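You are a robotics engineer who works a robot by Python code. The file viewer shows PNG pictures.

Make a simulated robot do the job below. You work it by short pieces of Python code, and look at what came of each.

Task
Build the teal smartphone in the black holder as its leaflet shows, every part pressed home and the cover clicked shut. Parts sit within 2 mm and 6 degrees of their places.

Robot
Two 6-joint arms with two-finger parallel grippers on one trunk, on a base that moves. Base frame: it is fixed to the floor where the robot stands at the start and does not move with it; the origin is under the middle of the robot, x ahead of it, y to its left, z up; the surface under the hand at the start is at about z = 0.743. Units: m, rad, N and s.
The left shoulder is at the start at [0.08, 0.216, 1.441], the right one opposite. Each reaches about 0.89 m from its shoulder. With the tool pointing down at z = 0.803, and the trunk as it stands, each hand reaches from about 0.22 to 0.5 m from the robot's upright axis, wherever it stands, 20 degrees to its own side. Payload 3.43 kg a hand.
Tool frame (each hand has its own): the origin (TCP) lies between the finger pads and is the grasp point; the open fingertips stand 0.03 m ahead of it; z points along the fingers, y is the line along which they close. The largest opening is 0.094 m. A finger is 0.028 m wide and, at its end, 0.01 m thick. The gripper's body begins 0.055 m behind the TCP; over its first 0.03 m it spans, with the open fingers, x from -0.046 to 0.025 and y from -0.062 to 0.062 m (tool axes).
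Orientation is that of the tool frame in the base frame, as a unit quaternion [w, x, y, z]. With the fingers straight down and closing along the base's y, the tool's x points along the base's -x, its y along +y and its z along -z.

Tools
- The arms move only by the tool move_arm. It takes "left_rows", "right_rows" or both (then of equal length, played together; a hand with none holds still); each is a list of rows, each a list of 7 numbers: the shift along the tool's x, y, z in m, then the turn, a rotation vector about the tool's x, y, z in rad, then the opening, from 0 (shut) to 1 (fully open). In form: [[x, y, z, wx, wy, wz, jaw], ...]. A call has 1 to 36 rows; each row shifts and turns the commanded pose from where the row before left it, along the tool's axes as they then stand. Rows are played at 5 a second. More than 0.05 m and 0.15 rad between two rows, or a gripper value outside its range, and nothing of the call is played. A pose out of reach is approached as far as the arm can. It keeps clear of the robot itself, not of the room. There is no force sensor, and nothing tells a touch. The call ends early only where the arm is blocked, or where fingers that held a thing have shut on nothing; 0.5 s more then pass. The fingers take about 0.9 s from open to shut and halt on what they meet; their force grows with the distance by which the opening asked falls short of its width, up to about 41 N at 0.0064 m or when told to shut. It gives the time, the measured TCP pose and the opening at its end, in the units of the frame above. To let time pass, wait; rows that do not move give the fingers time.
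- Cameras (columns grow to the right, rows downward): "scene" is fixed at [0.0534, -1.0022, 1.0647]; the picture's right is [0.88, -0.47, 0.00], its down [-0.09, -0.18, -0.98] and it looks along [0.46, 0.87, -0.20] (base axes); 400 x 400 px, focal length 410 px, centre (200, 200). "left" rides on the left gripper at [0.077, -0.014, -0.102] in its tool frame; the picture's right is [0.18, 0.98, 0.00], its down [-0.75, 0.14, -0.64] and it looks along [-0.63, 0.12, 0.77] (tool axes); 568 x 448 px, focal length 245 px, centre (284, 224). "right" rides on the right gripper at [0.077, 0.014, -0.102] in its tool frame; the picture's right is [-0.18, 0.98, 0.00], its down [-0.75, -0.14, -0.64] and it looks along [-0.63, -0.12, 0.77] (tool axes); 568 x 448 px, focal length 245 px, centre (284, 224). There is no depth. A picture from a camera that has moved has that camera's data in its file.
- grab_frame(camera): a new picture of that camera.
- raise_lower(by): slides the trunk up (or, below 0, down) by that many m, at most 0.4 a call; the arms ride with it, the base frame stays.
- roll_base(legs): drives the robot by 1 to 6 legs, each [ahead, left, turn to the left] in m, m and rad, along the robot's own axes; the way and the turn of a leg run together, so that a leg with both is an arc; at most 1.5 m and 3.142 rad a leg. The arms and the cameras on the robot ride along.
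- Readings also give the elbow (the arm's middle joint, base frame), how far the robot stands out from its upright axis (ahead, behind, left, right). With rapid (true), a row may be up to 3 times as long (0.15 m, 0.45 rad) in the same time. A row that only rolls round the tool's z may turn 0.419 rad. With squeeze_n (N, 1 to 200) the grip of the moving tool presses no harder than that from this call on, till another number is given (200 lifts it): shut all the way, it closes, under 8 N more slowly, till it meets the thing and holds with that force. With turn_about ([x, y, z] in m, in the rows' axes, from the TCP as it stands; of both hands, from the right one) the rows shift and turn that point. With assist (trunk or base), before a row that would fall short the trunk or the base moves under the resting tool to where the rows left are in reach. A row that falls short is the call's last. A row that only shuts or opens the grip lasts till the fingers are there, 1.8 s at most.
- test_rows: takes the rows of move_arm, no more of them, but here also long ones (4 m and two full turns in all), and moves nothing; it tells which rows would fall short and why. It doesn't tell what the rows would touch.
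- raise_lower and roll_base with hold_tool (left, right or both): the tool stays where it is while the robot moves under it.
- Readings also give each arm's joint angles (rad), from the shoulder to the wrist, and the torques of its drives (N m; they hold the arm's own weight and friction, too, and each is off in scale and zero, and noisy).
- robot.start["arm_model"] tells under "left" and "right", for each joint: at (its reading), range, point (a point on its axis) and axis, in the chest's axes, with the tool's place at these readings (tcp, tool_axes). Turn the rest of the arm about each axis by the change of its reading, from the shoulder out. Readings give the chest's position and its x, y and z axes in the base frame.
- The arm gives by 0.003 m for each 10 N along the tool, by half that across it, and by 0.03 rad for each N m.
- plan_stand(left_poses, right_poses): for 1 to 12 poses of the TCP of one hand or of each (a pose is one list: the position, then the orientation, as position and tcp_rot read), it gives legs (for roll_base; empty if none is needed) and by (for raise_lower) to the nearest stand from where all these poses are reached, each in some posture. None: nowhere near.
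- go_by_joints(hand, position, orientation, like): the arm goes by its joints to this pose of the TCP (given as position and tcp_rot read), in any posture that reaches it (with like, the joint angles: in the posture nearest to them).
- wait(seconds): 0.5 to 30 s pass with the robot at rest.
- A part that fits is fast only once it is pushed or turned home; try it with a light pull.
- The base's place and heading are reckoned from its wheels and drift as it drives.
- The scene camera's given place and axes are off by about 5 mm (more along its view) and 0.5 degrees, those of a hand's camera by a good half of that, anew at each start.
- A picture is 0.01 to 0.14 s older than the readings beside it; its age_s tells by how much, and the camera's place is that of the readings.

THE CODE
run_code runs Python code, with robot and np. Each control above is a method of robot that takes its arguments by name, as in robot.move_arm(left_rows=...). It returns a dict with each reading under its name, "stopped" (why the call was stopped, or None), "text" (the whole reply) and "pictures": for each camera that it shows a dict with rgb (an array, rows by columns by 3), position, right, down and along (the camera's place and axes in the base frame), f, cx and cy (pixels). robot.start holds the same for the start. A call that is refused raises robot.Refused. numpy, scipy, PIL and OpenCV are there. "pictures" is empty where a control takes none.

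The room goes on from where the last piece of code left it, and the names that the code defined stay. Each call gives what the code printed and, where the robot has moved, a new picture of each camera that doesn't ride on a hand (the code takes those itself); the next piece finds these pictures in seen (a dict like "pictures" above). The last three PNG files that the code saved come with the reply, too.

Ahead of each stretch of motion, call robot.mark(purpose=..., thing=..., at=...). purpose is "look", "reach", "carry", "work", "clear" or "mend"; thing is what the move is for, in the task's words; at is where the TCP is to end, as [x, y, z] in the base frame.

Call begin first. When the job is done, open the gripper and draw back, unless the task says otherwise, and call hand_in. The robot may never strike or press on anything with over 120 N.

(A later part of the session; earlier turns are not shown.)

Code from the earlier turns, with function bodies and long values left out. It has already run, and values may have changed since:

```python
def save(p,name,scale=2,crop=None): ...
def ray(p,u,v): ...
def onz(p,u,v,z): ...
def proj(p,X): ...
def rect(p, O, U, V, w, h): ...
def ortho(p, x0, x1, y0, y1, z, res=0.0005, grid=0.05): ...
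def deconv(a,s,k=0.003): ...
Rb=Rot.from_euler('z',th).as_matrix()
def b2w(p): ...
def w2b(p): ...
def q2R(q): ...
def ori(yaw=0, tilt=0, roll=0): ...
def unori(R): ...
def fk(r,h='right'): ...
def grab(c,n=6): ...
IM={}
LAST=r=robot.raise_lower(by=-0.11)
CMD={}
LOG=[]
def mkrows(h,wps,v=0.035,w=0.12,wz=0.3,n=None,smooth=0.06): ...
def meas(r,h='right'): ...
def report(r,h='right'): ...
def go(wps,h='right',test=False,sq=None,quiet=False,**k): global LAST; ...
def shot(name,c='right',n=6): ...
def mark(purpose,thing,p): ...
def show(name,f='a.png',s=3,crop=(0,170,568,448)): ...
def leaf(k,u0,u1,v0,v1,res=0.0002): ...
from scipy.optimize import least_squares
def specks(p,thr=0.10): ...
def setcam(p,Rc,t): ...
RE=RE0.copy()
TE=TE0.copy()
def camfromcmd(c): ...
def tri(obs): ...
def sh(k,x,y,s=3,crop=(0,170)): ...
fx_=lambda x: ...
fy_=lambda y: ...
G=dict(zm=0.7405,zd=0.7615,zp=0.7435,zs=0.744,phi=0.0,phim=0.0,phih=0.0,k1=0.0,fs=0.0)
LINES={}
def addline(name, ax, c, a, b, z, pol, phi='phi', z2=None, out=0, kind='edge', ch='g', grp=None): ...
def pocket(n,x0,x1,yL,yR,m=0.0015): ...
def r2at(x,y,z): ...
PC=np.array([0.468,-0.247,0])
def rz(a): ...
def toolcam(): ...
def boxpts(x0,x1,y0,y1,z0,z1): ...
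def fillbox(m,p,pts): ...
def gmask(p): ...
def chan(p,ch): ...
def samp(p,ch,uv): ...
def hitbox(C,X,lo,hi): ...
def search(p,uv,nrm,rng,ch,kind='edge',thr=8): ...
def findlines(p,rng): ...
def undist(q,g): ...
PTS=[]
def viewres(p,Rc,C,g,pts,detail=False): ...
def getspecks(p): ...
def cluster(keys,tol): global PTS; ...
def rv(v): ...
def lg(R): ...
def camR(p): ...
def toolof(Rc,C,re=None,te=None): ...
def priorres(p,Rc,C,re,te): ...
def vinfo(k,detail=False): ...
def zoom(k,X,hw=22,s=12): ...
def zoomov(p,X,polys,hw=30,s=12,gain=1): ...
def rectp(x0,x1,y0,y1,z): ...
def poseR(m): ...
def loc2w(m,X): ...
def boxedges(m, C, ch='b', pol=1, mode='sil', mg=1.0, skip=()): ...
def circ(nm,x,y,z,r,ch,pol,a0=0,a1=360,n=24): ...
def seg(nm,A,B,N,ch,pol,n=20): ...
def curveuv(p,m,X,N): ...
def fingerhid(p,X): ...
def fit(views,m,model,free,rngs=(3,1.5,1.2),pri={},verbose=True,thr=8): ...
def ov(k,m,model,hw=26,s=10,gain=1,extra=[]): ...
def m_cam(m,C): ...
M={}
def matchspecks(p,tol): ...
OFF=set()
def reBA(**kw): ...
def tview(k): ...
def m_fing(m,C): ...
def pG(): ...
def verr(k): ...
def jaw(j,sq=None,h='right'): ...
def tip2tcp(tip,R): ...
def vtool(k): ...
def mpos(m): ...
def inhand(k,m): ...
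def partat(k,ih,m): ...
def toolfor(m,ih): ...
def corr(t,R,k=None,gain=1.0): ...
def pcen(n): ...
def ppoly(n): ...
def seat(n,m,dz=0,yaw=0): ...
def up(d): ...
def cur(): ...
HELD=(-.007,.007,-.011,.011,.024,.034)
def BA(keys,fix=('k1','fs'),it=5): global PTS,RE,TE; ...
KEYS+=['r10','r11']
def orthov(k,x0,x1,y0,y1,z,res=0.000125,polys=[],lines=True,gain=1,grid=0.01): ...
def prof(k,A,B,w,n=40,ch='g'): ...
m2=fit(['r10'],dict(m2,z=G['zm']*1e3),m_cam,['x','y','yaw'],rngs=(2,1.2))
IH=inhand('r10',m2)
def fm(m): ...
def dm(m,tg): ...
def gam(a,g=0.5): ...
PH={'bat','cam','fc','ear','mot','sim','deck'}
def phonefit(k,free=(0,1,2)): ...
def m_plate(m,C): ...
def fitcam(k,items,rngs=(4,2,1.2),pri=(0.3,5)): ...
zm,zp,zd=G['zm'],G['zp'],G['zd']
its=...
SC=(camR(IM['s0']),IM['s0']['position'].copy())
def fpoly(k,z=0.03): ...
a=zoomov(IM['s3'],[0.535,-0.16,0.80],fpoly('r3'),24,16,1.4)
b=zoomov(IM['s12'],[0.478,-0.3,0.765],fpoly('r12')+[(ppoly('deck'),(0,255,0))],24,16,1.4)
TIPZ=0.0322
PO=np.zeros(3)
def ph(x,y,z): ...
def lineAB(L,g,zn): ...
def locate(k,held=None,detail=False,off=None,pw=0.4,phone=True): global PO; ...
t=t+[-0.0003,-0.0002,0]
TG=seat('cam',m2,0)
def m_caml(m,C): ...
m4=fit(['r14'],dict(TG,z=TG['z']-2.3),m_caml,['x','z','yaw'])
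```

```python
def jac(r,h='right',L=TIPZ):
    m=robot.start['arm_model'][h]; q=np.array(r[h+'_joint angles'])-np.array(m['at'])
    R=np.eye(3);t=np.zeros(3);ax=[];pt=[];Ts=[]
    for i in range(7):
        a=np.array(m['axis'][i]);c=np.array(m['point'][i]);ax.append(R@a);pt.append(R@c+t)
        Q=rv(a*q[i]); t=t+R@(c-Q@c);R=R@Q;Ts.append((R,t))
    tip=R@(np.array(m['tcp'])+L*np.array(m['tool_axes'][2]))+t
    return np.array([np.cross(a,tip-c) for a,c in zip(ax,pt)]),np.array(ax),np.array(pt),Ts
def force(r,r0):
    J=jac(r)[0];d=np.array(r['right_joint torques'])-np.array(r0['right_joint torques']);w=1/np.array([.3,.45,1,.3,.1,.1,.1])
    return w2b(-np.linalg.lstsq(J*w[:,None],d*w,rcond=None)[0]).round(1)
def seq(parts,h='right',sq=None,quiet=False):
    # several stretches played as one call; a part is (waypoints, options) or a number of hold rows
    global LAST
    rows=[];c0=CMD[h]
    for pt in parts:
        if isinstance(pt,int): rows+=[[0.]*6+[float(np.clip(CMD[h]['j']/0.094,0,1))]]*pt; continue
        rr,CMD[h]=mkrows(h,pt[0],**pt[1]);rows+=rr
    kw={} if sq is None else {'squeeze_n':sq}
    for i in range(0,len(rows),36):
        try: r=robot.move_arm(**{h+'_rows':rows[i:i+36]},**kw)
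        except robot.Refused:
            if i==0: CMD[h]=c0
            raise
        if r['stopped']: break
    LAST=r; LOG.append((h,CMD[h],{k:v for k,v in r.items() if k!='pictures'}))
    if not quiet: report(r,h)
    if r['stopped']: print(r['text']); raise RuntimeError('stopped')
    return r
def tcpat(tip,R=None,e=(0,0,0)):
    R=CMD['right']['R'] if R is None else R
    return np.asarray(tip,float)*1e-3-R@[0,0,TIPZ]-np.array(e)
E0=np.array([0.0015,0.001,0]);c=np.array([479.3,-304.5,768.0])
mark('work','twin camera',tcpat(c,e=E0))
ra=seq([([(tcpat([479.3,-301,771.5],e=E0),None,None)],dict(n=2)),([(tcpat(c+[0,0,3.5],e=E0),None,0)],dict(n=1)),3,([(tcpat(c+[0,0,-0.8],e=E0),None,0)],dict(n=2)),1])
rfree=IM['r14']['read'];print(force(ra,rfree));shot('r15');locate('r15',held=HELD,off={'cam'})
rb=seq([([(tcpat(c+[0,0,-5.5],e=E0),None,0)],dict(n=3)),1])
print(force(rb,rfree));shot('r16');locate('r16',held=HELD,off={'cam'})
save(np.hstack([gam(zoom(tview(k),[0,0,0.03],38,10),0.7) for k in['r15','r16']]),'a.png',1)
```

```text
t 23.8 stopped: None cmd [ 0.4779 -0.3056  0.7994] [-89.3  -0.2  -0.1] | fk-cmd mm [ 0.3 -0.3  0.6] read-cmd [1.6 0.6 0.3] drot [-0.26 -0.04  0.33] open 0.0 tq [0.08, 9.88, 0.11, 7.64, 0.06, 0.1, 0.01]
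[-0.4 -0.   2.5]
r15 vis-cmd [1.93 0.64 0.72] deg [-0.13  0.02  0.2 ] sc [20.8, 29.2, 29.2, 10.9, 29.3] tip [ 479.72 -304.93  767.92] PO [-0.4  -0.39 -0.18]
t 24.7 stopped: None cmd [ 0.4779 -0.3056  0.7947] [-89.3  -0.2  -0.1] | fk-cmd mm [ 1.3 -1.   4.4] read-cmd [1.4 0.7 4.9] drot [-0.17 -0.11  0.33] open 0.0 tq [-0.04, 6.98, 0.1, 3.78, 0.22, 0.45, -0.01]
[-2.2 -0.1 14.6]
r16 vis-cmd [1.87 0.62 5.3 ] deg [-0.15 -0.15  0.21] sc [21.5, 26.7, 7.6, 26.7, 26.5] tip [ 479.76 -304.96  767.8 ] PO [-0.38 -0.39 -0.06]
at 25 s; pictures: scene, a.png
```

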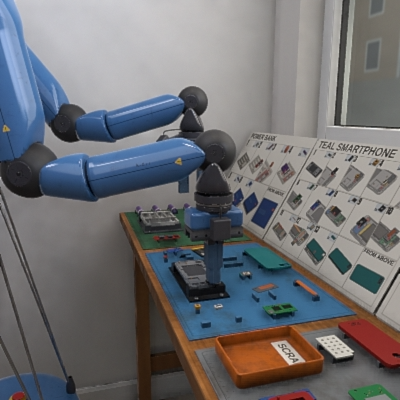

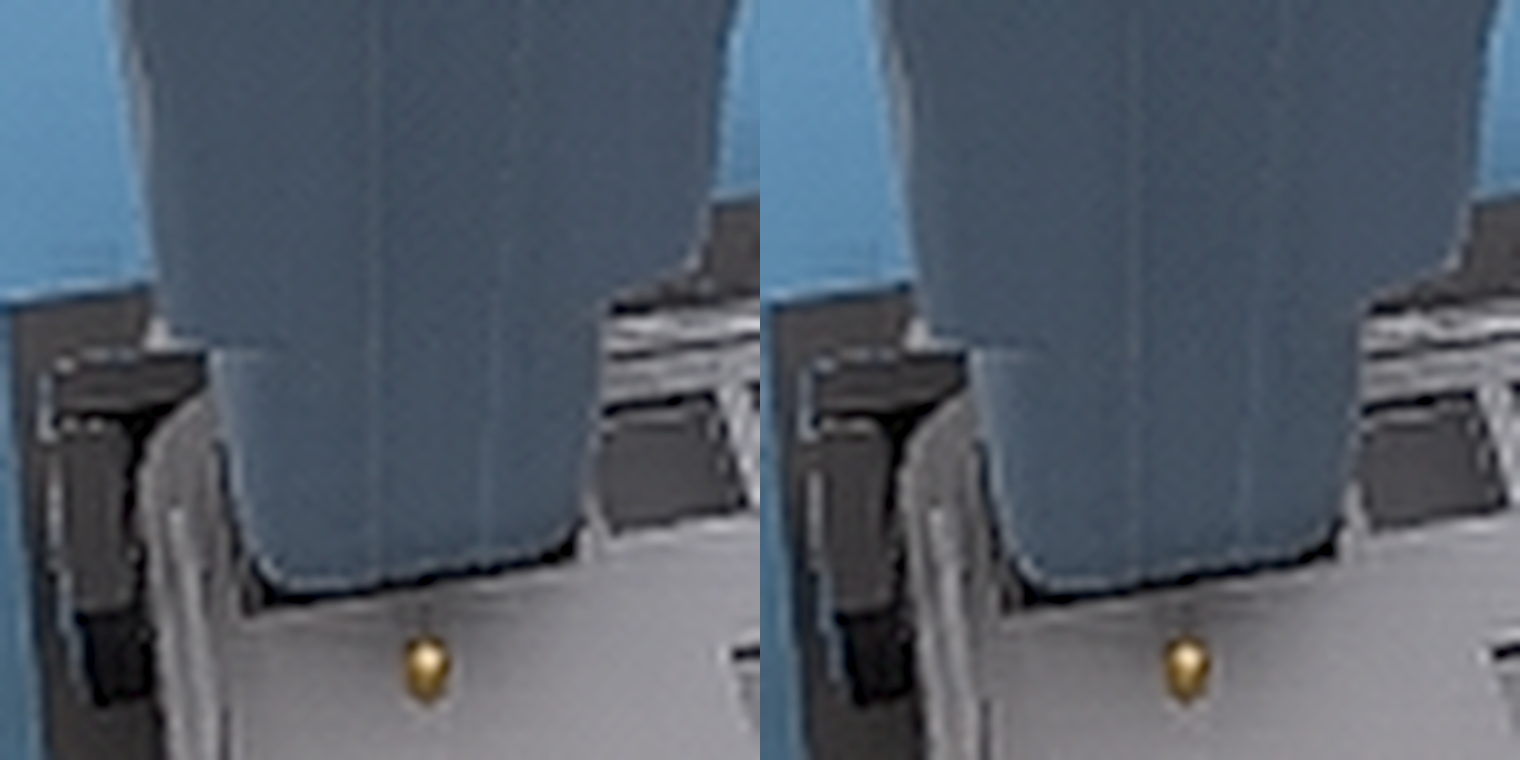

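```python
PO_keep=PO.copy(); PO=np.zeros(3)
TIPC=RE.T@(np.array([0,0,.03])-[0.0789,0.0157,-0.10495]);TIPZ=0.03
IM['r11']['pw']=1.0
BA(KEYS); G['cam_x1']=G['cam_x0']+0.0214;G['ear_x1']=G['ear_x0']+0.0140;G['mot_x1']=G['mot_x0']+0.0114;G['fc_x1']=G['fc_x0']+0.0094
G['ear_yR']=G['fc_yR']
for n in['bat','cam','fc','ear','mot']:
    for s in['yL','yR']: LINES[n+'_'+s].update(a=G[n+'_x0']+0.0015,b=G[n+'_x1']-0.0015)
LINES['bat_yL']['b']=0.479;LINES['sim_yL'].update(a=0.441,b=0.4585);LINES['sim_yR'].update(a=0.441,b=0.4585)
pG()
for k in KEYS: vinfo(k)
PO=PO_keep; LASTERR=np.zeros(3)
def jac(r,h='right',L=0.03,_j=jac): return _j(r,h,L)
for k in['r13','r14','r15']: locate(k)
ZD=G['zd']*1e3;ZM=G['zm']*1e3;c=pcen('cam')*1e3;print(c)
E0=verr('r15')[0]*[1,1,0];print(E0)
mark('work','twin camera',tcpat(c+[0,0,2.2],e=E0))
ra=seq([([(cur()+up(0.0085),None,0)],dict(n=2)),([(tcpat(c+[-0.3,0,9],e=E0),None,0.026)],dict(n=1)),3,([(tcpat(c+[-0.3,0,2.1],e=E0),None,None)],dict(n=2)),1])
shot('r17');locate('r17',held=HELD,off={'cam'})
jaw(0,sq=2);shot('r18');locate('r18',held=HELD,off={'cam'})
for k in['r17','r18']:
    TG=seat('cam',m2,0);m4=fit([k],dict(TG,z=TG['z']-2.3),m_caml,['x','y','yaw']);print(dm(m4,TG))
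```

```text
cost 279.8 TE [  78.9347   15.6578 -104.9269] dRE [ 0.0166  0.2004 -0.2874] 26
zm=743.60 zd=764.43 zp=747.17 zs=744.00 phi=6.17 phim=5.80 phih=5.96 k1=0.00 fs=0.00 bat_x0=443.78 bat_x1=486.07 bat_yL=-204.23 bat_yR=-261.48 cam_x0=467.71 cam_x1=489.11 cam_yL=-293.53 cam_yR=-305.88 fc_x0=456.23 fc_x1=465.63 fc_yL=-295.03 fc_yR=-304.45 ear_x0=440.25 ear_x1=454.25 ear_yL=-295.01 ear_yR=-304.45 mot_x0=478.12 mot_x1=489.52 mot_yL=-187.81 mot_yR=-199.15 sim_x1=460.18 sim_yL=-270.03 sim_yR=-286.52 deck_x0=435.32 deck_x1=494.48 deck_yL=-180.35 deck_yR=-310.32 pl_x1=502.67 pl_x0=427.22 pl_yL=-160.24 pl_yR=-330.43 mat_x1=676.26 mat_x0=402.74 mat_yR=-436.85 mat_yL=-53.85
r0 vis-cmd mm [-0.01 -0.02 -0.07] deg [ 0.03 -0.05  0.03] 
r1 vis-cmd mm [0.29 0.16 0.48] deg [-0.    0.02  0.03] 
r2 vis-cmd mm [-0.3   0.35 -0.14] deg [ 0.15  0.14 -0.01] 
r3 vis-cmd mm [-0.26  0.29 -0.47] deg [ 0.1   0.   -0.04] 
r4 vis-cmd mm [-0.01 -0.37  0.28] deg [-0.12  0.01 -0.01] 
r8 vis-cmd mm [-0.52  0.17 -0.28] deg [-0.04 -0.04  0.06] 
r9 vis-cmd mm [ 0.44 -0.55  0.36] deg [-0.08 -0.01  0.07] 
r10 vis-cmd mm [ 0.87  0.   -0.47] deg [-0.04  0.11 -0.12] 
r11 vis-cmd mm [-0.47 -0.    0.31] deg [-0.13 -0.01 -0.02] 
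r13 vis-cmd [-0.26  0.23  0.18] deg [-0.17  0.02 -0.2 ] sc [26.7, 26.8, 26.7, 26.7, 26.8] tip [ 478.76 -301.04  766.84] PO [-0.38 -0.42  0.12]
r14 vis-cmd [ 0.67  0.   -0.27] deg [-0.17  0.07 -0.14] sc [25.6, 25.6, 25.7, 25.7, 25.6] tip [ 479.66 -301.27  766.4 ] PO [-0.39 -0.43 -0.09]
r15 vis-cmd [ 0.7  -0.38  0.64] deg [-0.15  0.04  0.2 ] sc [28.9, 28.9, 28.9, 28.9, 28.9] tip [ 478.48 -305.96  770.04] PO [-0.41 -0.32 -0.13]
[ 478.314  -299.9632  764.4292]
[ 0.0007 -0.0005  0.    ]
t 26.6 stopped: None cmd [ 0.4774 -0.2996  0.7965] [-89.3  -0.2  -0.1] | fk-cmd mm [0.4 0.4 0.2] read-cmd [ 0.4 -1.1 -0.6] drot [-0.12  0.14  0.17] open 0.0259 tq [0.1, 9.82, 0.14, 8.68, 0.03, 0.01, 0.0]
r17 vis-cmd [ 0.36  0.17 -0.15] deg [-0.1   0.11  0.2 ] sc [26.6, 26.8, 26.6, 26.5, 26.4] tip [ 477.63 -299.39  766.38] PO [-0.38 -0.38 -0.25]
t 27.7 stopped: None cmd [ 0.4774 -0.2996  0.7965] [-89.3  -0.2  -0.1] | fk-cmd mm [-0.1 -0.2 -0.4] read-cmd [ 0.9 -1.3 -0.6] drot [0.04 0.16 0.08] open 0.0205 tq [-0.25, 10.81, 0.11, 7.98, -0.11, 0.1, 0.03]
r18 vis-cmd [ 0.77  0.02 -0.07] deg [-0.06  0.13  0.18] sc [26.7, 26.6, 26.7, 26.4, 26.6] tip [ 478.04 -299.52  766.46] PO [-0.49 -0.4  -0.43]
{'x': 478.11, 'y': -300.19, 'z': 762.13, 'yaw': 0.16, 'L': 20.42, 'W': 11.45, 'H': 5.87, 'd': 4.98, 'hl': 7.77, 'r': 3.17, 'rx': 0.0, 'ry': 0.0}
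    l1:24:-0.18 l2:24:-0.00
OFF x=-0.11 y=-0.14 z=-2.30 yaw=-0.19 ry=0.00 rx=0.00
{'x': 477.85, 'y': -300.44, 'z': 762.13, 'yaw': -0.09, 'L': 20.42, 'W': 11.45, 'H': 5.87, 'd': 4.98, 'hl': 7.77, 'r': 3.17, 'rx': 0.0, 'ry': 0.0}
    l1:22:-0.15 l2:24:-0.01
OFF x=-0.37 y=-0.39 z=-2.30 yaw=-0.44 ry=0.00 rx=0.00
at 28 s; pictures: scene
```

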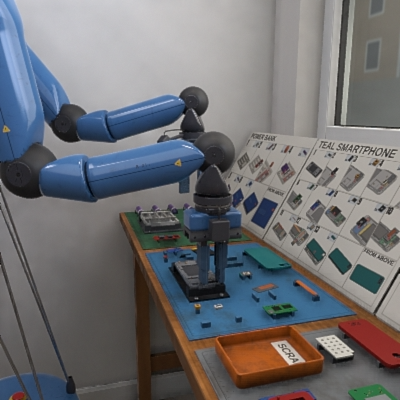

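```python
ra=seq([([(cur()+up(0.002),None,None)],dict(n=2)),1]);print(force(ra,IM['r18']['read']))
shot('r19');locate('r19',held=HELD,phone=False)
m4=fit(['r19'],m4,m_caml,['x','z','yaw']);print(dm(m4,TG))
save(np.vstack([gam(orthov(k,0.43,0.5,-0.32,-0.21,G['zd'],0.0001),0.7) for k in['r18','r19']]),'a.png',1)
```

```text
t 28.6 stopped: None cmd [ 0.4774 -0.2996  0.7985] [-89.3  -0.2  -0.1] | fk-cmd mm [0.8 0.4 0.2] read-cmd [ 0.9  0.8 -0.3] drot [0.04 0.16 0.08] open 0.0205 tq [0.03, 10.51, 0.08, 8.2, 0.04, 0.03, 0.01]
[ 0.3 -0.4 -0.5]
r19 vis-cmd [ 0.96 -0.16 -0.14] deg [-0.05  0.11  0.21] sc [14.9, 15.0, 14.9, 14.9, 14.9] tip [ 478.23 -299.7   768.39] PO [-0.49 -0.4  -0.43]
{'x': 478.09, 'y': -300.44, 'z': 764.34, 'yaw': 0.02, 'L': 20.42, 'W': 11.45, 'H': 5.87, 'd': 4.98, 'hl': 7.77, 'r': 3.17, 'rx': 0.0, 'ry': 0.0}
    l1:21:-0.11 l2:24:-0.01
OFF x=-0.13 y=-0.39 z=-0.09 yaw=-0.34 ry=0.00 rx=0.00
at 29 s; pictures: scene, a.png
```

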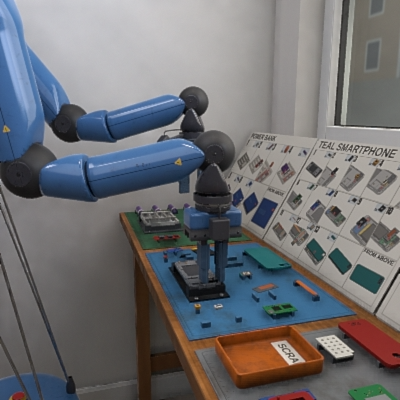

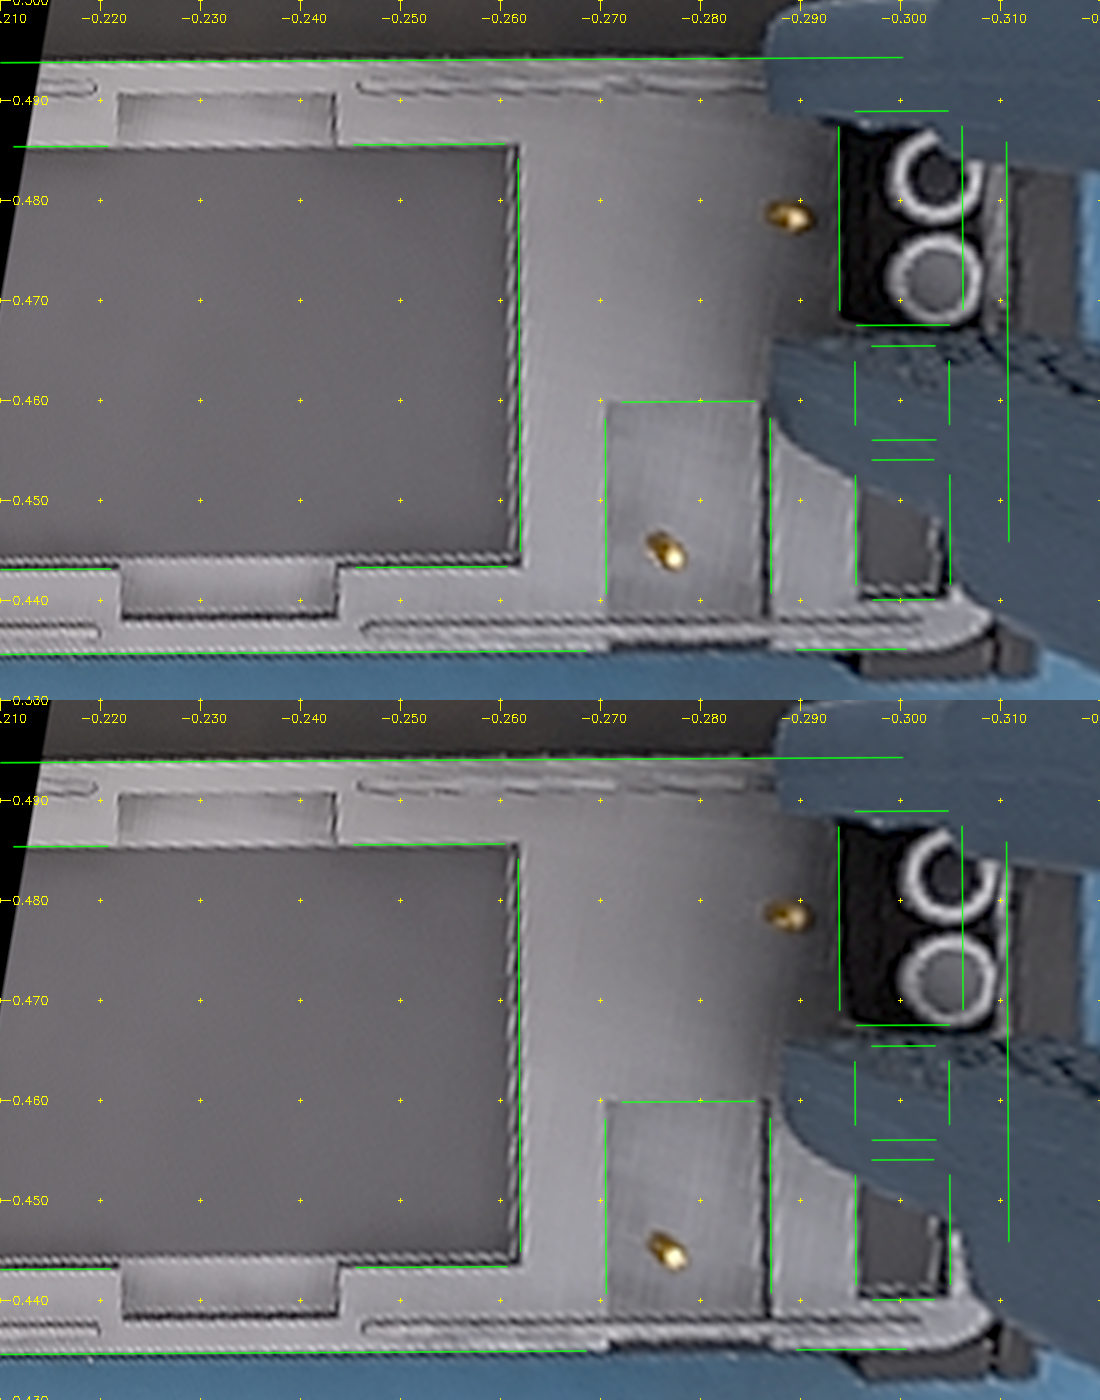

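```python
PO_keep=PO.copy();PO=np.zeros(3)
print('r3',prof('r3',ph(0.479,-0.302,G['zd']),ph(0.479,-0.307,G['zd']),[0.008,0,0],26),IM['r3']['position'])
print('r3 bat',prof('r3',ph(0.469,-0.258,G['zd']),ph(0.469,-0.263,G['zd']),[0.012,0,0],26))
print('r3 fc',prof('r3',ph(0.461,-0.301,G['zd']),ph(0.461,-0.306,G['zd']),[0.003,0,0],26))
print('r3 sim',prof('r3',ph(0.454,-0.283,G['zd']),ph(0.454,-0.288,G['zd']),[0.004,0,0],26))
print('r2 mot',prof('r2',ph(0.484,-0.191,G['zd']),ph(0.484,-0.186,G['zd']),[0.004,0,0],26),IM['r2']['position'])
PO=PO_keep
mark('mend','twin camera',cur()-up(0.002))
p0=cur()
seq([([(p0+up(0.007),None,None)],dict(n=2)),1,([(p0+[0,0.0002,0.001],None,None)],dict(n=2)),([(p0+[0,0.0002,-0.0016],None,None)],dict(n=2)),1])
shot('r20');locate('r20',held=HELD,off={'cam'})
jaw(0.025);shot('r21');locate('r21',held=HELD,off={'cam'})
def camchk(k):
    TG=seat('cam',m2,0);m4=fit([k],dict(TG,z=TG['z']-2.2),m_caml,['x','y','yaw'],verbose=False);print(k,dm(m4,TG));return m4
camchk('r14');camchk('r20');m4=camchk('r21')
save(gam(ov('r21',m4,m_cam,hw=36,s=10,extra=[(ppoly('cam'),(0,255,0))]),0.6),'a.png',1)
```

```text
r3 [ 68  67  64  59  56  60  75  95 109 105  84  55  31  19  15  15  16  21  33  56  84 109 123 128 128 125] [ 0.4543 -0.1581  0.9295]
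r3 bat [ 71  71  72  71  66  56  53  66  96 123 124  95  51  17   3  10  35  74 117 154 175 177 167 155 150 151]
r3 fc [ 61  56  52  56  72  93 104  93  67  40  23  18  17  15  14  20  41  75 111 136 141 132 121 117 118 120]
r3 sim [123 121 118 115 117 126 137 138 118  83  49  29  22  21  23  30  52  90 133 165 174 167 156 151 151 152]
r2 mot [ 59  58  54  49  46  51  66  86 101 100  80  50  25  15  24  50  85 118 141 151 148 140 132 128 128 129] [ 0.4345 -0.2882  0.93  ]
t 30.4 stopped: None cmd [ 0.4774 -0.2994  0.7969] [-89.3  -0.2  -0.1] | fk-cmd mm [1.1 0.1 0.5] read-cmd [ 1.4 -1.  -1.2] drot [0.04 0.16 0.08] open 0.0206 tq [-0.01, 9.85, 0.17, 8.31, 0.0, 0.1, 0.01]
r20 vis-cmd [ 0.79 -0.08  0.04] deg [-0.07  0.12  0.19] sc [27.1, 27.1, 27.4, 27.2, 27.2] tip [ 478.06 -299.42  766.97] PO [-0.42 -0.37 -0.42]
t 31.5 stopped: None cmd [ 0.4774 -0.2994  0.7969] [-89.3  -0.2  -0.1] | fk-cmd mm [ 1.4 -0.   0.6] read-cmd [ 1.7 -1.  -1.1] drot [0.13 0.09 0.08] open 0.0325 tq [0.04, 11.01, 0.04, 8.14, 0.01, 0.13, 0.01]
r21 vis-cmd [ 1.15 -0.18  0.15] deg [-0.05  0.2   0.19] sc [24.3, 24.3, 24.3, 24.3, 24.2] tip [ 478.38 -299.52  767.08] PO [-0.39 -0.36 -0.48]
r14 OFF x=-0.33 y=-0.13 z=-2.20 yaw=-0.08 ry=0.00 rx=0.00
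r20 OFF x=-0.49 y=-0.58 z=-2.20 yaw=-0.05 ry=0.00 rx=0.00
r21 OFF x=-0.32 y=-0.33 z=-2.20 yaw=0.04 ry=0.00 rx=0.00
at 32 s; pictures: scene, a.png
```

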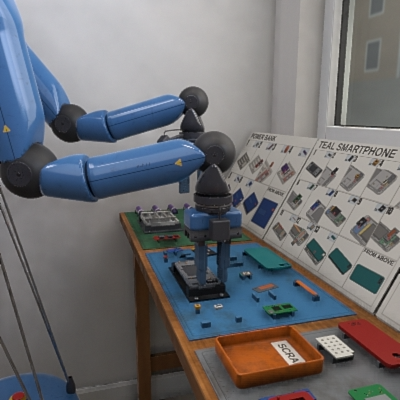

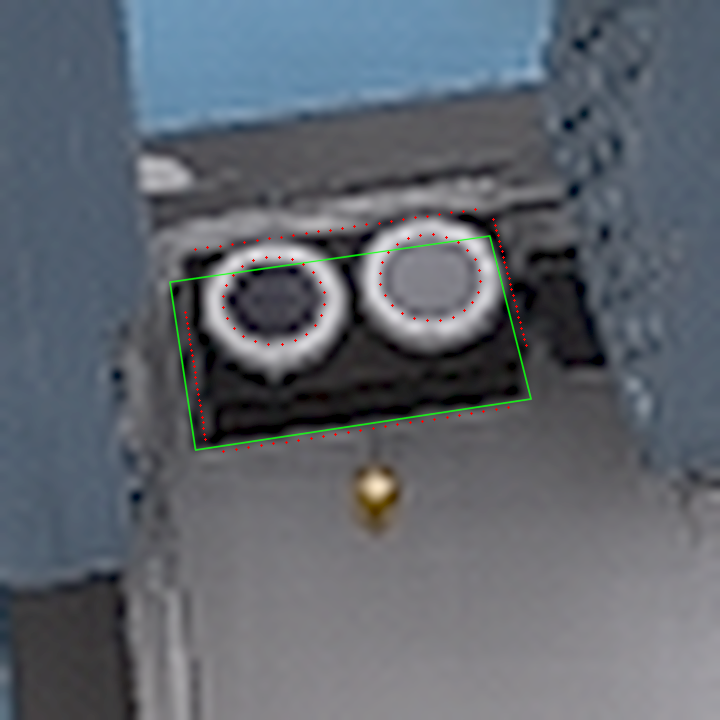

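```python
E0=np.array([0.0008,-0.0001,0]);c=pcen('cam')*1e3
mark('work','twin camera',tcpat(c+[0,-4.5,5.6],e=E0))
rb=seq([([(tcpat(c+[0,-1,9],e=E0),None,0.028)],dict(n=2)),([(tcpat(c+[0,-4.5,9],e=E0),None,0)],dict(n=1)),3,([(tcpat(c+[0,-4.5,5.6-9.5],e=E0),None,0)],dict(n=6)),3],sq=30)
print(force(rb,IM['r21']['read']));shot('r22');LASTERR=np.array([0.0008,0,0.0093]);locate('r22',held=HELD,off={'cam'},pw=0.15)
ra=seq([([(tcpat(c+[0,-4.5,8.5],e=E0),None,0)],dict(n=3)),([(tcpat(c+[-0.3,0,9],e=E0),None,0.0245)],dict(n=1)),3,([(tcpat(c+[-0.3,0,2.3],e=E0),None,None)],dict(n=2)),2])
shot('r23');locate('r23',held=HELD,off={'cam'});m4=camchk('r23');camchk('r17');
save(np.hstack([gam(orthov(k,0.46,0.496,-0.315,-0.283,G['zd']+0.0056,0.00006,lines=False,polys=[(ppoly('cam'),(0,255,0))]),0.6) for k in['r17','r21','r23']]),'a.png',1)
```

```text
t 34.6 stopped: None cmd [ 0.4776 -0.3045  0.7905] [-89.3  -0.2  -0.1] | fk-cmd mm [ 2.3 -1.3  8.1] read-cmd [1.8 0.5 9.7] drot [ 0.08 -0.17  0.17] open 0.0 tq [-0.3, 4.36, 0.17, 1.08, 0.3, 0.95, 0.01]
[-3.7 -0.1 23.9]
r22 vis-cmd [ 0.81 -0.27  9.39] deg [-0.1  -0.06  0.19] sc [4.9, 30.8, 30.9, 24.4, 25.0] tip [ 478.36 -304.73  769.92] PO [-0.39 -0.39  0.11]
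t 36.9 stopped: None cmd [ 0.4773 -0.3     0.7967] [-89.3  -0.2  -0.1] | fk-cmd mm [ 0.8  0.2 -0.1] read-cmd [ 1.4  0.9 -1.2] drot [0.04 0.16 0.17] open 0.0252 tq [0.04, 9.94, -0.03, 8.62, 0.02, 0.08, 0.01]
r23 vis-cmd [ 0.94  0.01 -0.26] deg [0.03 0.26 0.18] sc [26.4, 26.3, 4.1, 26.3, 26.6] tip [ 478.03 -299.88  766.47] PO [-0.38 -0.38  0.3 ]
r23 OFF x=-0.11 y=-0.36 z=-2.20 yaw=0.19 ry=0.00 rx=0.00
r17 OFF x=-0.23 y=-0.11 z=-2.20 yaw=-0.24 ry=0.00 rx=0.00
at 37 s; pictures: scene, a.png
```

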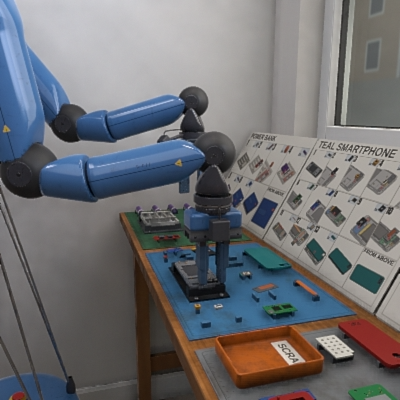

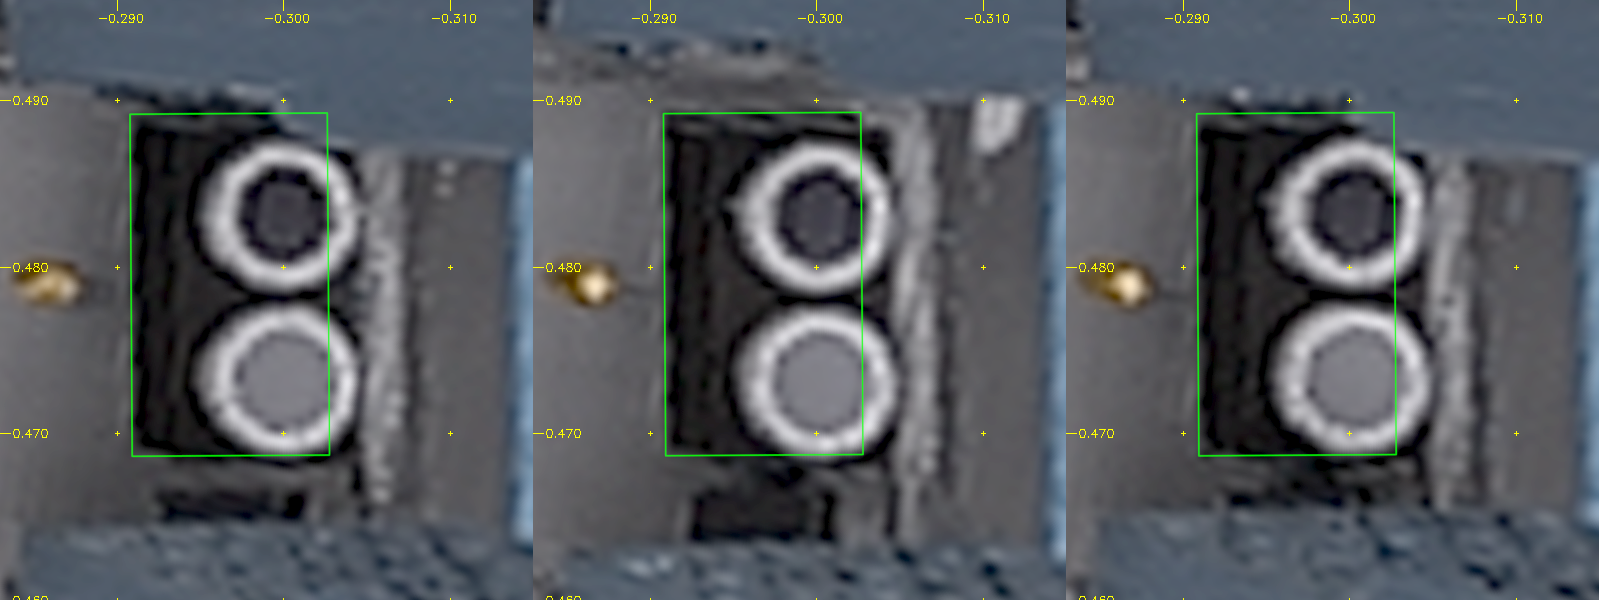

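```python
jaw(0,sq=1);shot('r24');locate('r24',held=HELD,off={'cam'});camchk('r24')
ra=seq([([(cur()+up(0.0012),None,None)],dict(n=2)),1]);print(force(ra,IM['r24']['read']))
shot('r25');locate('r25',held=HELD,phone=False);camchk('r25')
save(np.vstack([gam(orthov(k,0.43,0.5,-0.32,-0.21,G['zd'],0.0001),0.7) for k in['r24','r25']]),'a.png',1)
```

```text
t 38.7 stopped: None cmd [ 0.4773 -0.3     0.7967] [-89.3  -0.2  -0.1] | fk-cmd mm [ 0.4  0.1 -0.6] read-cmd [ 1.5  0.9 -1. ] drot [-0.1  -0.02  0.17] open 0.0206 tq [0.09, 10.6, 0.08, 8.05, 0.03, 0.03, 0.0]
r24 vis-cmd [ 1.07  0.02 -0.09] deg [-0.04 -0.03  0.18] sc [28.4, 28.4, 28.4, 28.6, 28.6] tip [ 478.31 -299.91  766.64] PO [-0.38 -0.35 -0.35]
r24 OFF x=-0.18 y=-0.12 z=-2.20 yaw=-0.03 ry=0.00 rx=0.00
t 39.5 stopped: None cmd [ 0.4773 -0.3     0.7979] [-89.3  -0.2  -0.1] | fk-cmd mm [ 0.9 -0.   0.2] read-cmd [ 1.8  0.7 -0.7] drot [-0.1  -0.02  0.17] open 0.0206 tq [0.06, 10.88, 0.03, 8.47, 0.01, -0.09, 0.0]
[ 0.5 -0.1 -1.6]
r25 vis-cmd [1.34 0.   0.01] deg [-0.04 -0.02  0.18] sc [17.0, 17.0, 17.0, 17.0, 17.0] tip [ 478.57 -299.93  767.94] PO [-0.38 -0.35 -0.35]
r25 OFF x=-0.07 y=-0.89 z=-2.20 yaw=0.30 ry=0.00 rx=0.00
at 40 s; pictures: scene, a.png
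```

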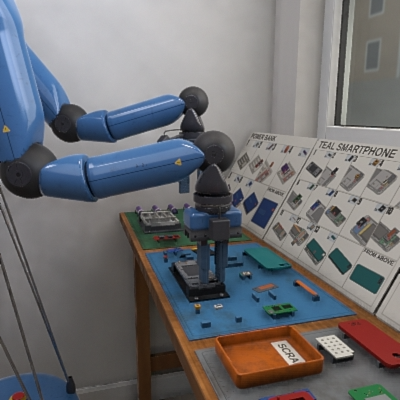

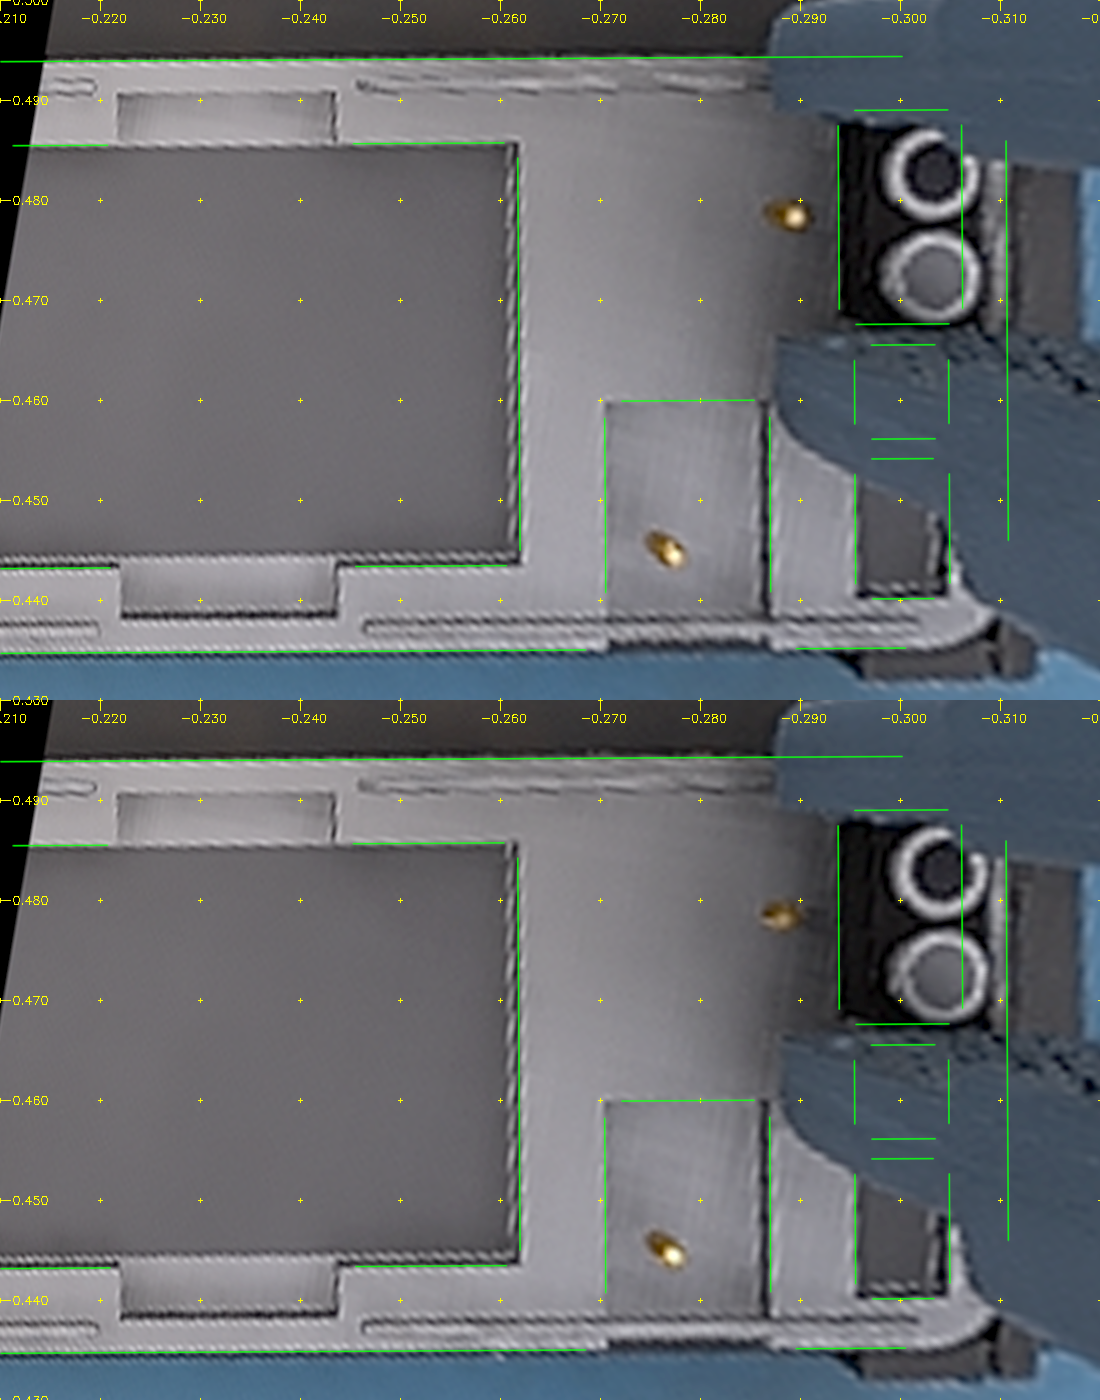

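```python
mark('mend','twin camera',cur()-up(0.001))
p0=cur()
seq([([(p0+up(0.006),None,None)],dict(n=2)),([(p0+[-0.0002,0,0.0015],None,None)],dict(n=2)),([(p0+[-0.0002,0,-0.0011],None,None)],dict(n=2)),1])
jaw(0.026,sq=20);shot('r26');locate('r26',held=HELD,off={'cam'});m4=camchk('r26')
def m_fc(m,C): return boxedges(m,C,ch='r',pol=-1)+[('i'+e[0],)+e[1:] for e in boxedges(dict(m,L=m['li'],W=m['li'],H=m['hi']),C,ch='r',pol=1,mode='top',mg=0.7)]
def m_ear(m,C): return boxedges(m,C,ch='r',pol=-1)+[('i'+e[0],)+e[1:] for e in boxedges(dict(m,L=m['li'],W=m['wi'],H=m['hi']),C,ch='r',pol=1,mode='top',mg=0.7)]
save(np.vstack([np.hstack([zoom(k,X,18,11) for k in['r1','r2','r26','s0']]) for X in([0.4315,-0.371,0.752],[0.469,-0.363,0.746])]),'a.png',1)
save(np.hstack([orthov(k,0.415,0.485,-0.39,-0.35,0.756,0.0001,lines=False) for k in['r0','r1','r2']]),'b.png',1)
save(gam(ov('r26',m4,m_cam,hw=30,s=8,extra=[(ppoly('cam'),(0,255,0))]),0.6),'c.png',1)
```

```text
t 41.3 stopped: None cmd [ 0.4771 -0.3     0.7968] [-89.3  -0.2  -0.1] | fk-cmd mm [ 0.6  0.1 -0.5] read-cmd [ 1.   0.3 -0.9] drot [-0.08 -0.18  0.17] open 0.0206 tq [0.15, 9.65, 0.05, 8.14, -0.04, -0.11, 0.01]
t 42.4 stopped: None cmd [ 0.4771 -0.3     0.7968] [-89.3  -0.2  -0.1] | fk-cmd mm [0.8 0.1 0.2] read-cmd [ 0.8  0.4 -0.9] drot [-0.1  -0.02  0.17] open 0.0257 tq [0.12, 10.74, 0.03, 8.36, 0.04, 0.01, 0.01]
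r26 vis-cmd [ 0.91  0.28 -0.24] deg [-0.06 -0.07  0.2 ] sc [25.7, 25.8, 25.8, 25.7, 25.9] tip [ 477.97 -299.66  766.59] PO [-0.35 -0.41 -0.26]
r26 OFF x=-0.33 y=0.05 z=-2.20 yaw=0.31 ry=0.00 rx=0.00
at 42 s; pictures: scene, a.png, b.png, c.png
```

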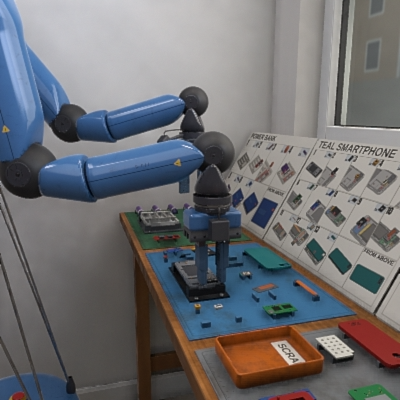

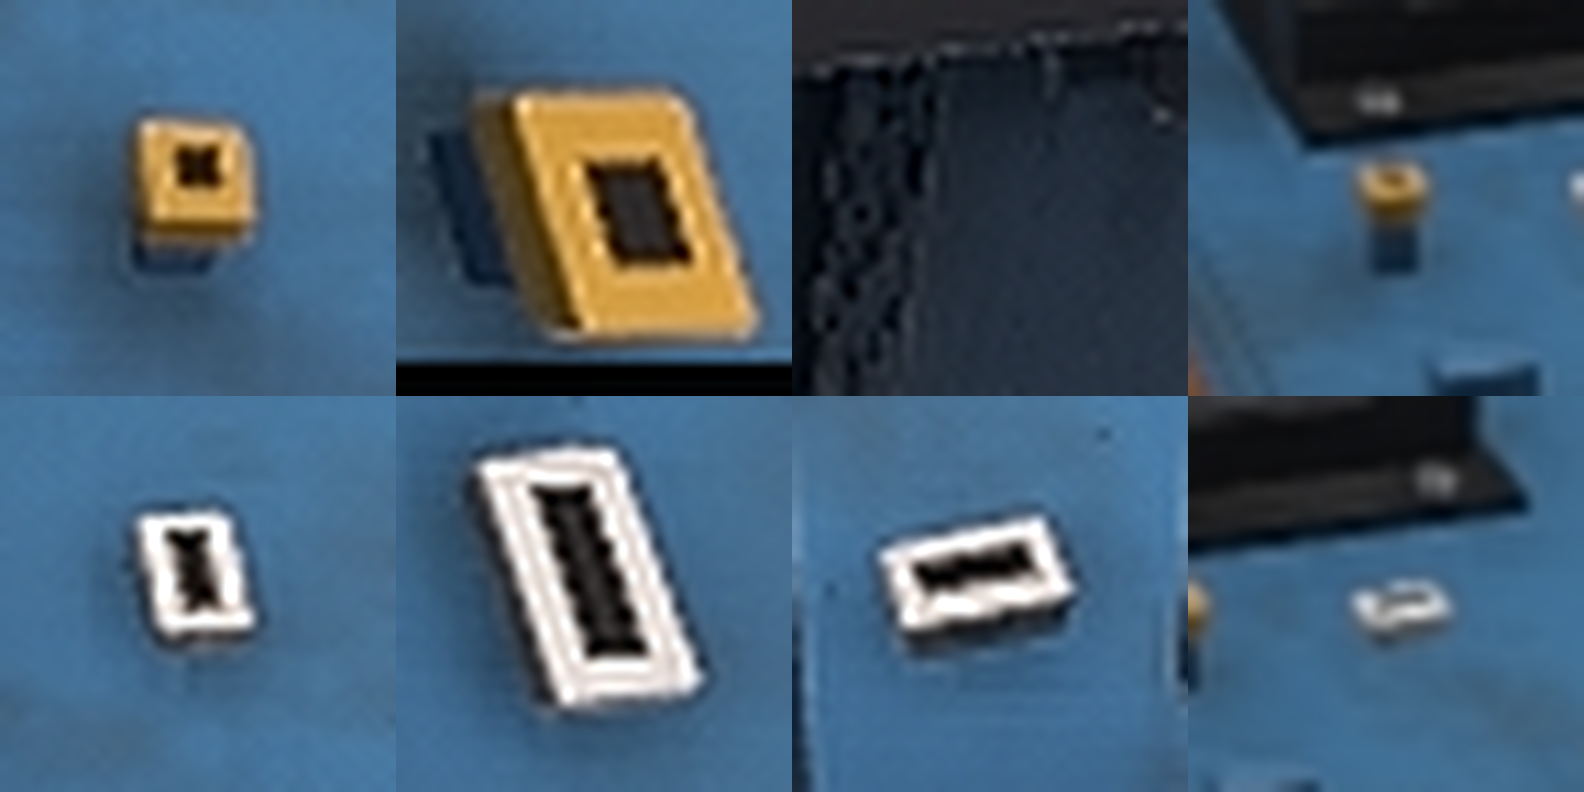

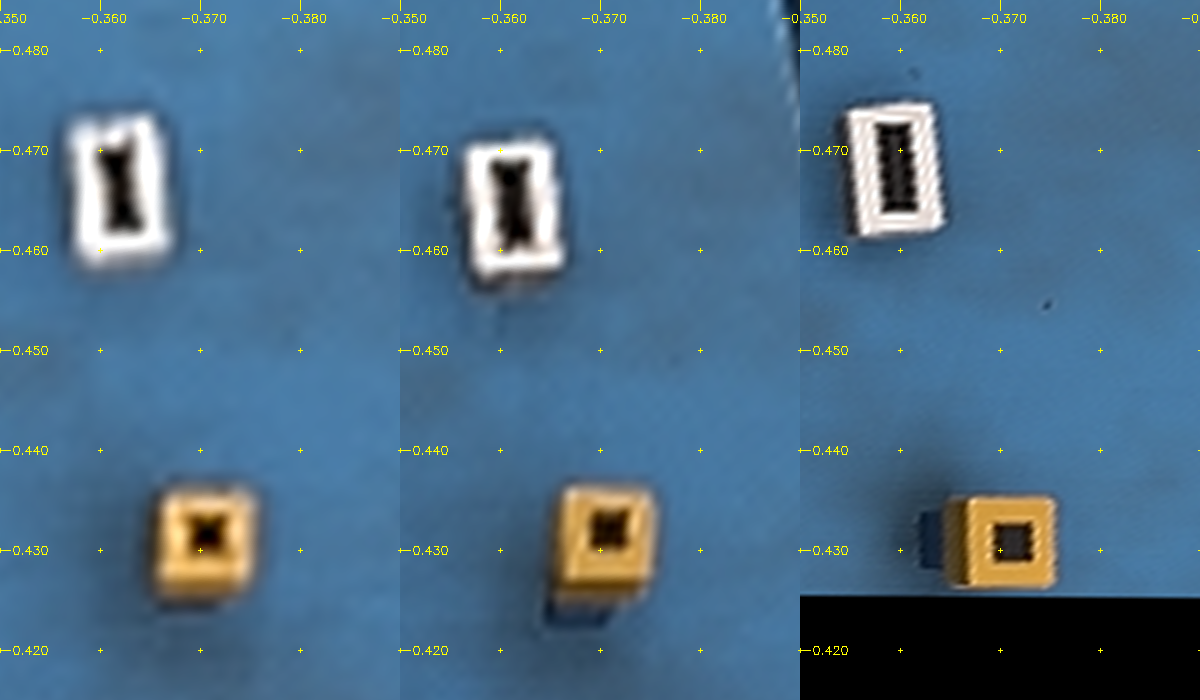

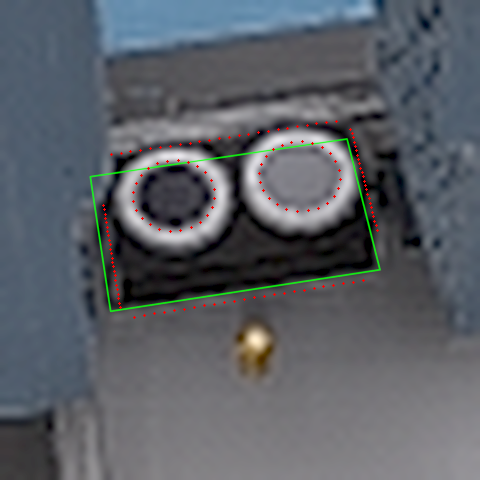

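```python
M['fc']=m=fit(['r0','r1','r2'],dict(x=431,y=-370.8,z=ZM+8,yaw=0,L=8.6,W=8.6,H=4.8,li=3.8,hi=5.2),m_fc,['x','y','z','yaw','L','W','H','li','hi'],rngs=(2,1.5,1.2))
M['ear']=fit(['r1','r2','r26'],dict(x=469.3,y=-362.7,z=ZM,yaw=6,L=13,W=8.6,H=3.8,li=9,wi=3.5,hi=4),m_ear,['x','y','yaw','L','W','H','li','wi','hi'],rngs=(2,1.5,1.2))
c=pcen('cam')*1e3
mark('work','twin camera',tcpat(c+[0,-4.5,5.6],e=E0))
rb=seq([([(tcpat(c+[0,-1,9],e=E0),None,None)],dict(n=2)),([(tcpat(c+[0,-4.5,9],e=E0),None,0)],dict(n=1)),3,([(tcpat(c+[0,-4.5,5.6-6],e=E0),None,0)],dict(n=4)),2],sq=30)
print(force(rb,IM['r26']['read'])); OFF={'cam'}
R=ori(m['yaw']);g=np.array([m['x']-8,m['y'],m['z']+m['H']])
mark('reach','small camera',tcpat(g-[0,0,1.3],R))
seq([([(cur()+up(0.014),None,0)],dict(n=2)),([(tcpat([470,-315,790],R),ori(-80),0.018),(tcpat(g+[0,0,22],R),R,0.018),(tcpat(g+[0,0,3],R),R,0.018)],dict(v=0.02,w=0.14)),2])
shot('r27');locate('r27',detail=True)
M['fc']=m=fit(['r1','r2','r27'],m,m_fc,['x','y','z','yaw','L','W','H','li','hi'],rngs=(2,1.5,1.2))
show('r27');save(np.hstack([ov(k,m,m_fc,20,12) for k in['r1','r2','r27']]),'b.png',1)
```

```text
{'x': 430.84, 'y': -370.34, 'z': 752.2, 'yaw': -0.38, 'L': 8.87, 'W': 8.77, 'H': 5.16, 'li': 3.75, 'hi': 5.88}
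    x1:24:-0.21 yL:24:-0.59 yR:24:0.10 ix1:24:-0.08 ix0:24:-0.02 iyL:24:-0.09 iyR:24:-0.11
    x1:24:0.01 x0:24:0.03 yL:13:-0.92 yR:24:0.30 ix1:24:0.17 ix0:24:-0.13 iyL:24:-0.08 iyR:24:-0.11
    x1:24:0.02 yL:24:0.08 yR:24:-0.05 ix1:24:-0.04 ix0:24:0.07 iyL:24:0.22 iyR:24:-0.02
{'x': 469.72, 'y': -362.9, 'z': 743.6, 'yaw': 5.42, 'L': 12.18, 'W': 7.08, 'H': 6.07, 'li': 9.26, 'wi': 3.62, 'hi': 4.71}
    x1:24:-0.51 yL:24:-0.16 yR:24:0.27 ix1:24:-0.19 ix0:24:-0.01 iyL:24:0.06 iyR:24:-0.01
    x1:24:0.47 x0:24:-0.16 yR:24:-0.07 ix1:24:0.02 ix0:24:-0.02 iyL:24:0.20 iyR:24:-0.18
    x1:16:-0.38 x0:17:0.06 ix1:24:0.01 ix0:24:0.04 iyL:24:-0.20 iyR:24:0.20
t 44.9 stopped: None cmd [ 0.4776 -0.3045  0.794 ] [-89.3  -0.2  -0.1] | fk-cmd mm [ 1.2 -0.9  4.9] read-cmd [ 1.5 -0.6  4.6] drot [-0.06 -0.34  0.17] open 0.0004 tq [-0.07, 5.32, 0.06, 3.3, 0.17, 0.04, 0.0]
[-0.4 -0.5 15.6]
t 48.6 stopped: None cmd [ 0.4228 -0.3703  0.7904] [-0.4 -0.   0. ] | fk-cmd mm [-0.1  0.1 -0.1] read-cmd [ 0.5 -0.5 -1.5] drot [0.   0.   0.14] open 0.018 tq [-0.04, 9.21, 0.08, 8.66, -0.04, -0.09, 0.03]
r27 vis-cmd [0.28 0.4  0.26] deg [ 0.09 -0.03  0.15] sc [30.9, 31.0, 31.1, 31.0] tip [ 423.14 -369.89  760.62] PO [-0.47 -0.37 -1.49]
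    bat_x0:18:-0.00 bat_yL:42:-0.00 bat_yR:34:0.00 fc_x0:8:0.10 fc_x1:8:0.10 fc_yR:7:0.00 ear_x0:7:-0.10 ear_x1:7:-0.10 ear_yR:13:0.00 mot_x0:9:0.10 mot_x1:10:0.10 mot_yL:10:0.05 mot_yR:10:-0.05 sim_x1:16:-0.10 sim_yL:21:0.10 sim_yR:18:-0.05 deck_x1:16:-0.00 pl_x0:98:-0.00 pl_yR:6:-0.05 mat_x0:40:-0.00 mat_yR:13:0.20 bat_x0#2:18:0.05 bat_x1#2:7:-0.20
{'x': 430.85, 'y': -370.31, 'z': 752.21, 'yaw': -0.78, 'L': 8.83, 'W': 8.58, 'H': 5.41, 'li': 3.8, 'hi': 5.84}
    x1:24:-0.09 x0:24:0.00 yL:14:-0.87 yR:24:0.38 ix1:24:0.18 ix0:24:-0.20 iyL:24:-0.12 iyR:24:-0.09
    x1:24:0.08 yL:24:0.21 yR:24:-0.02 ix1:24:-0.09 ix0:24:0.06 iyL:24:0.12 iyR:24:0.01
    x1:24:0.01 x0:24:-0.18 yL:22:-0.95 yR:24:-0.03 ix1:24:-0.02 ix0:24:0.11 iyL:24:0.16 iyR:24:-0.03
at 49 s; pictures: scene, a.png, b.png
```

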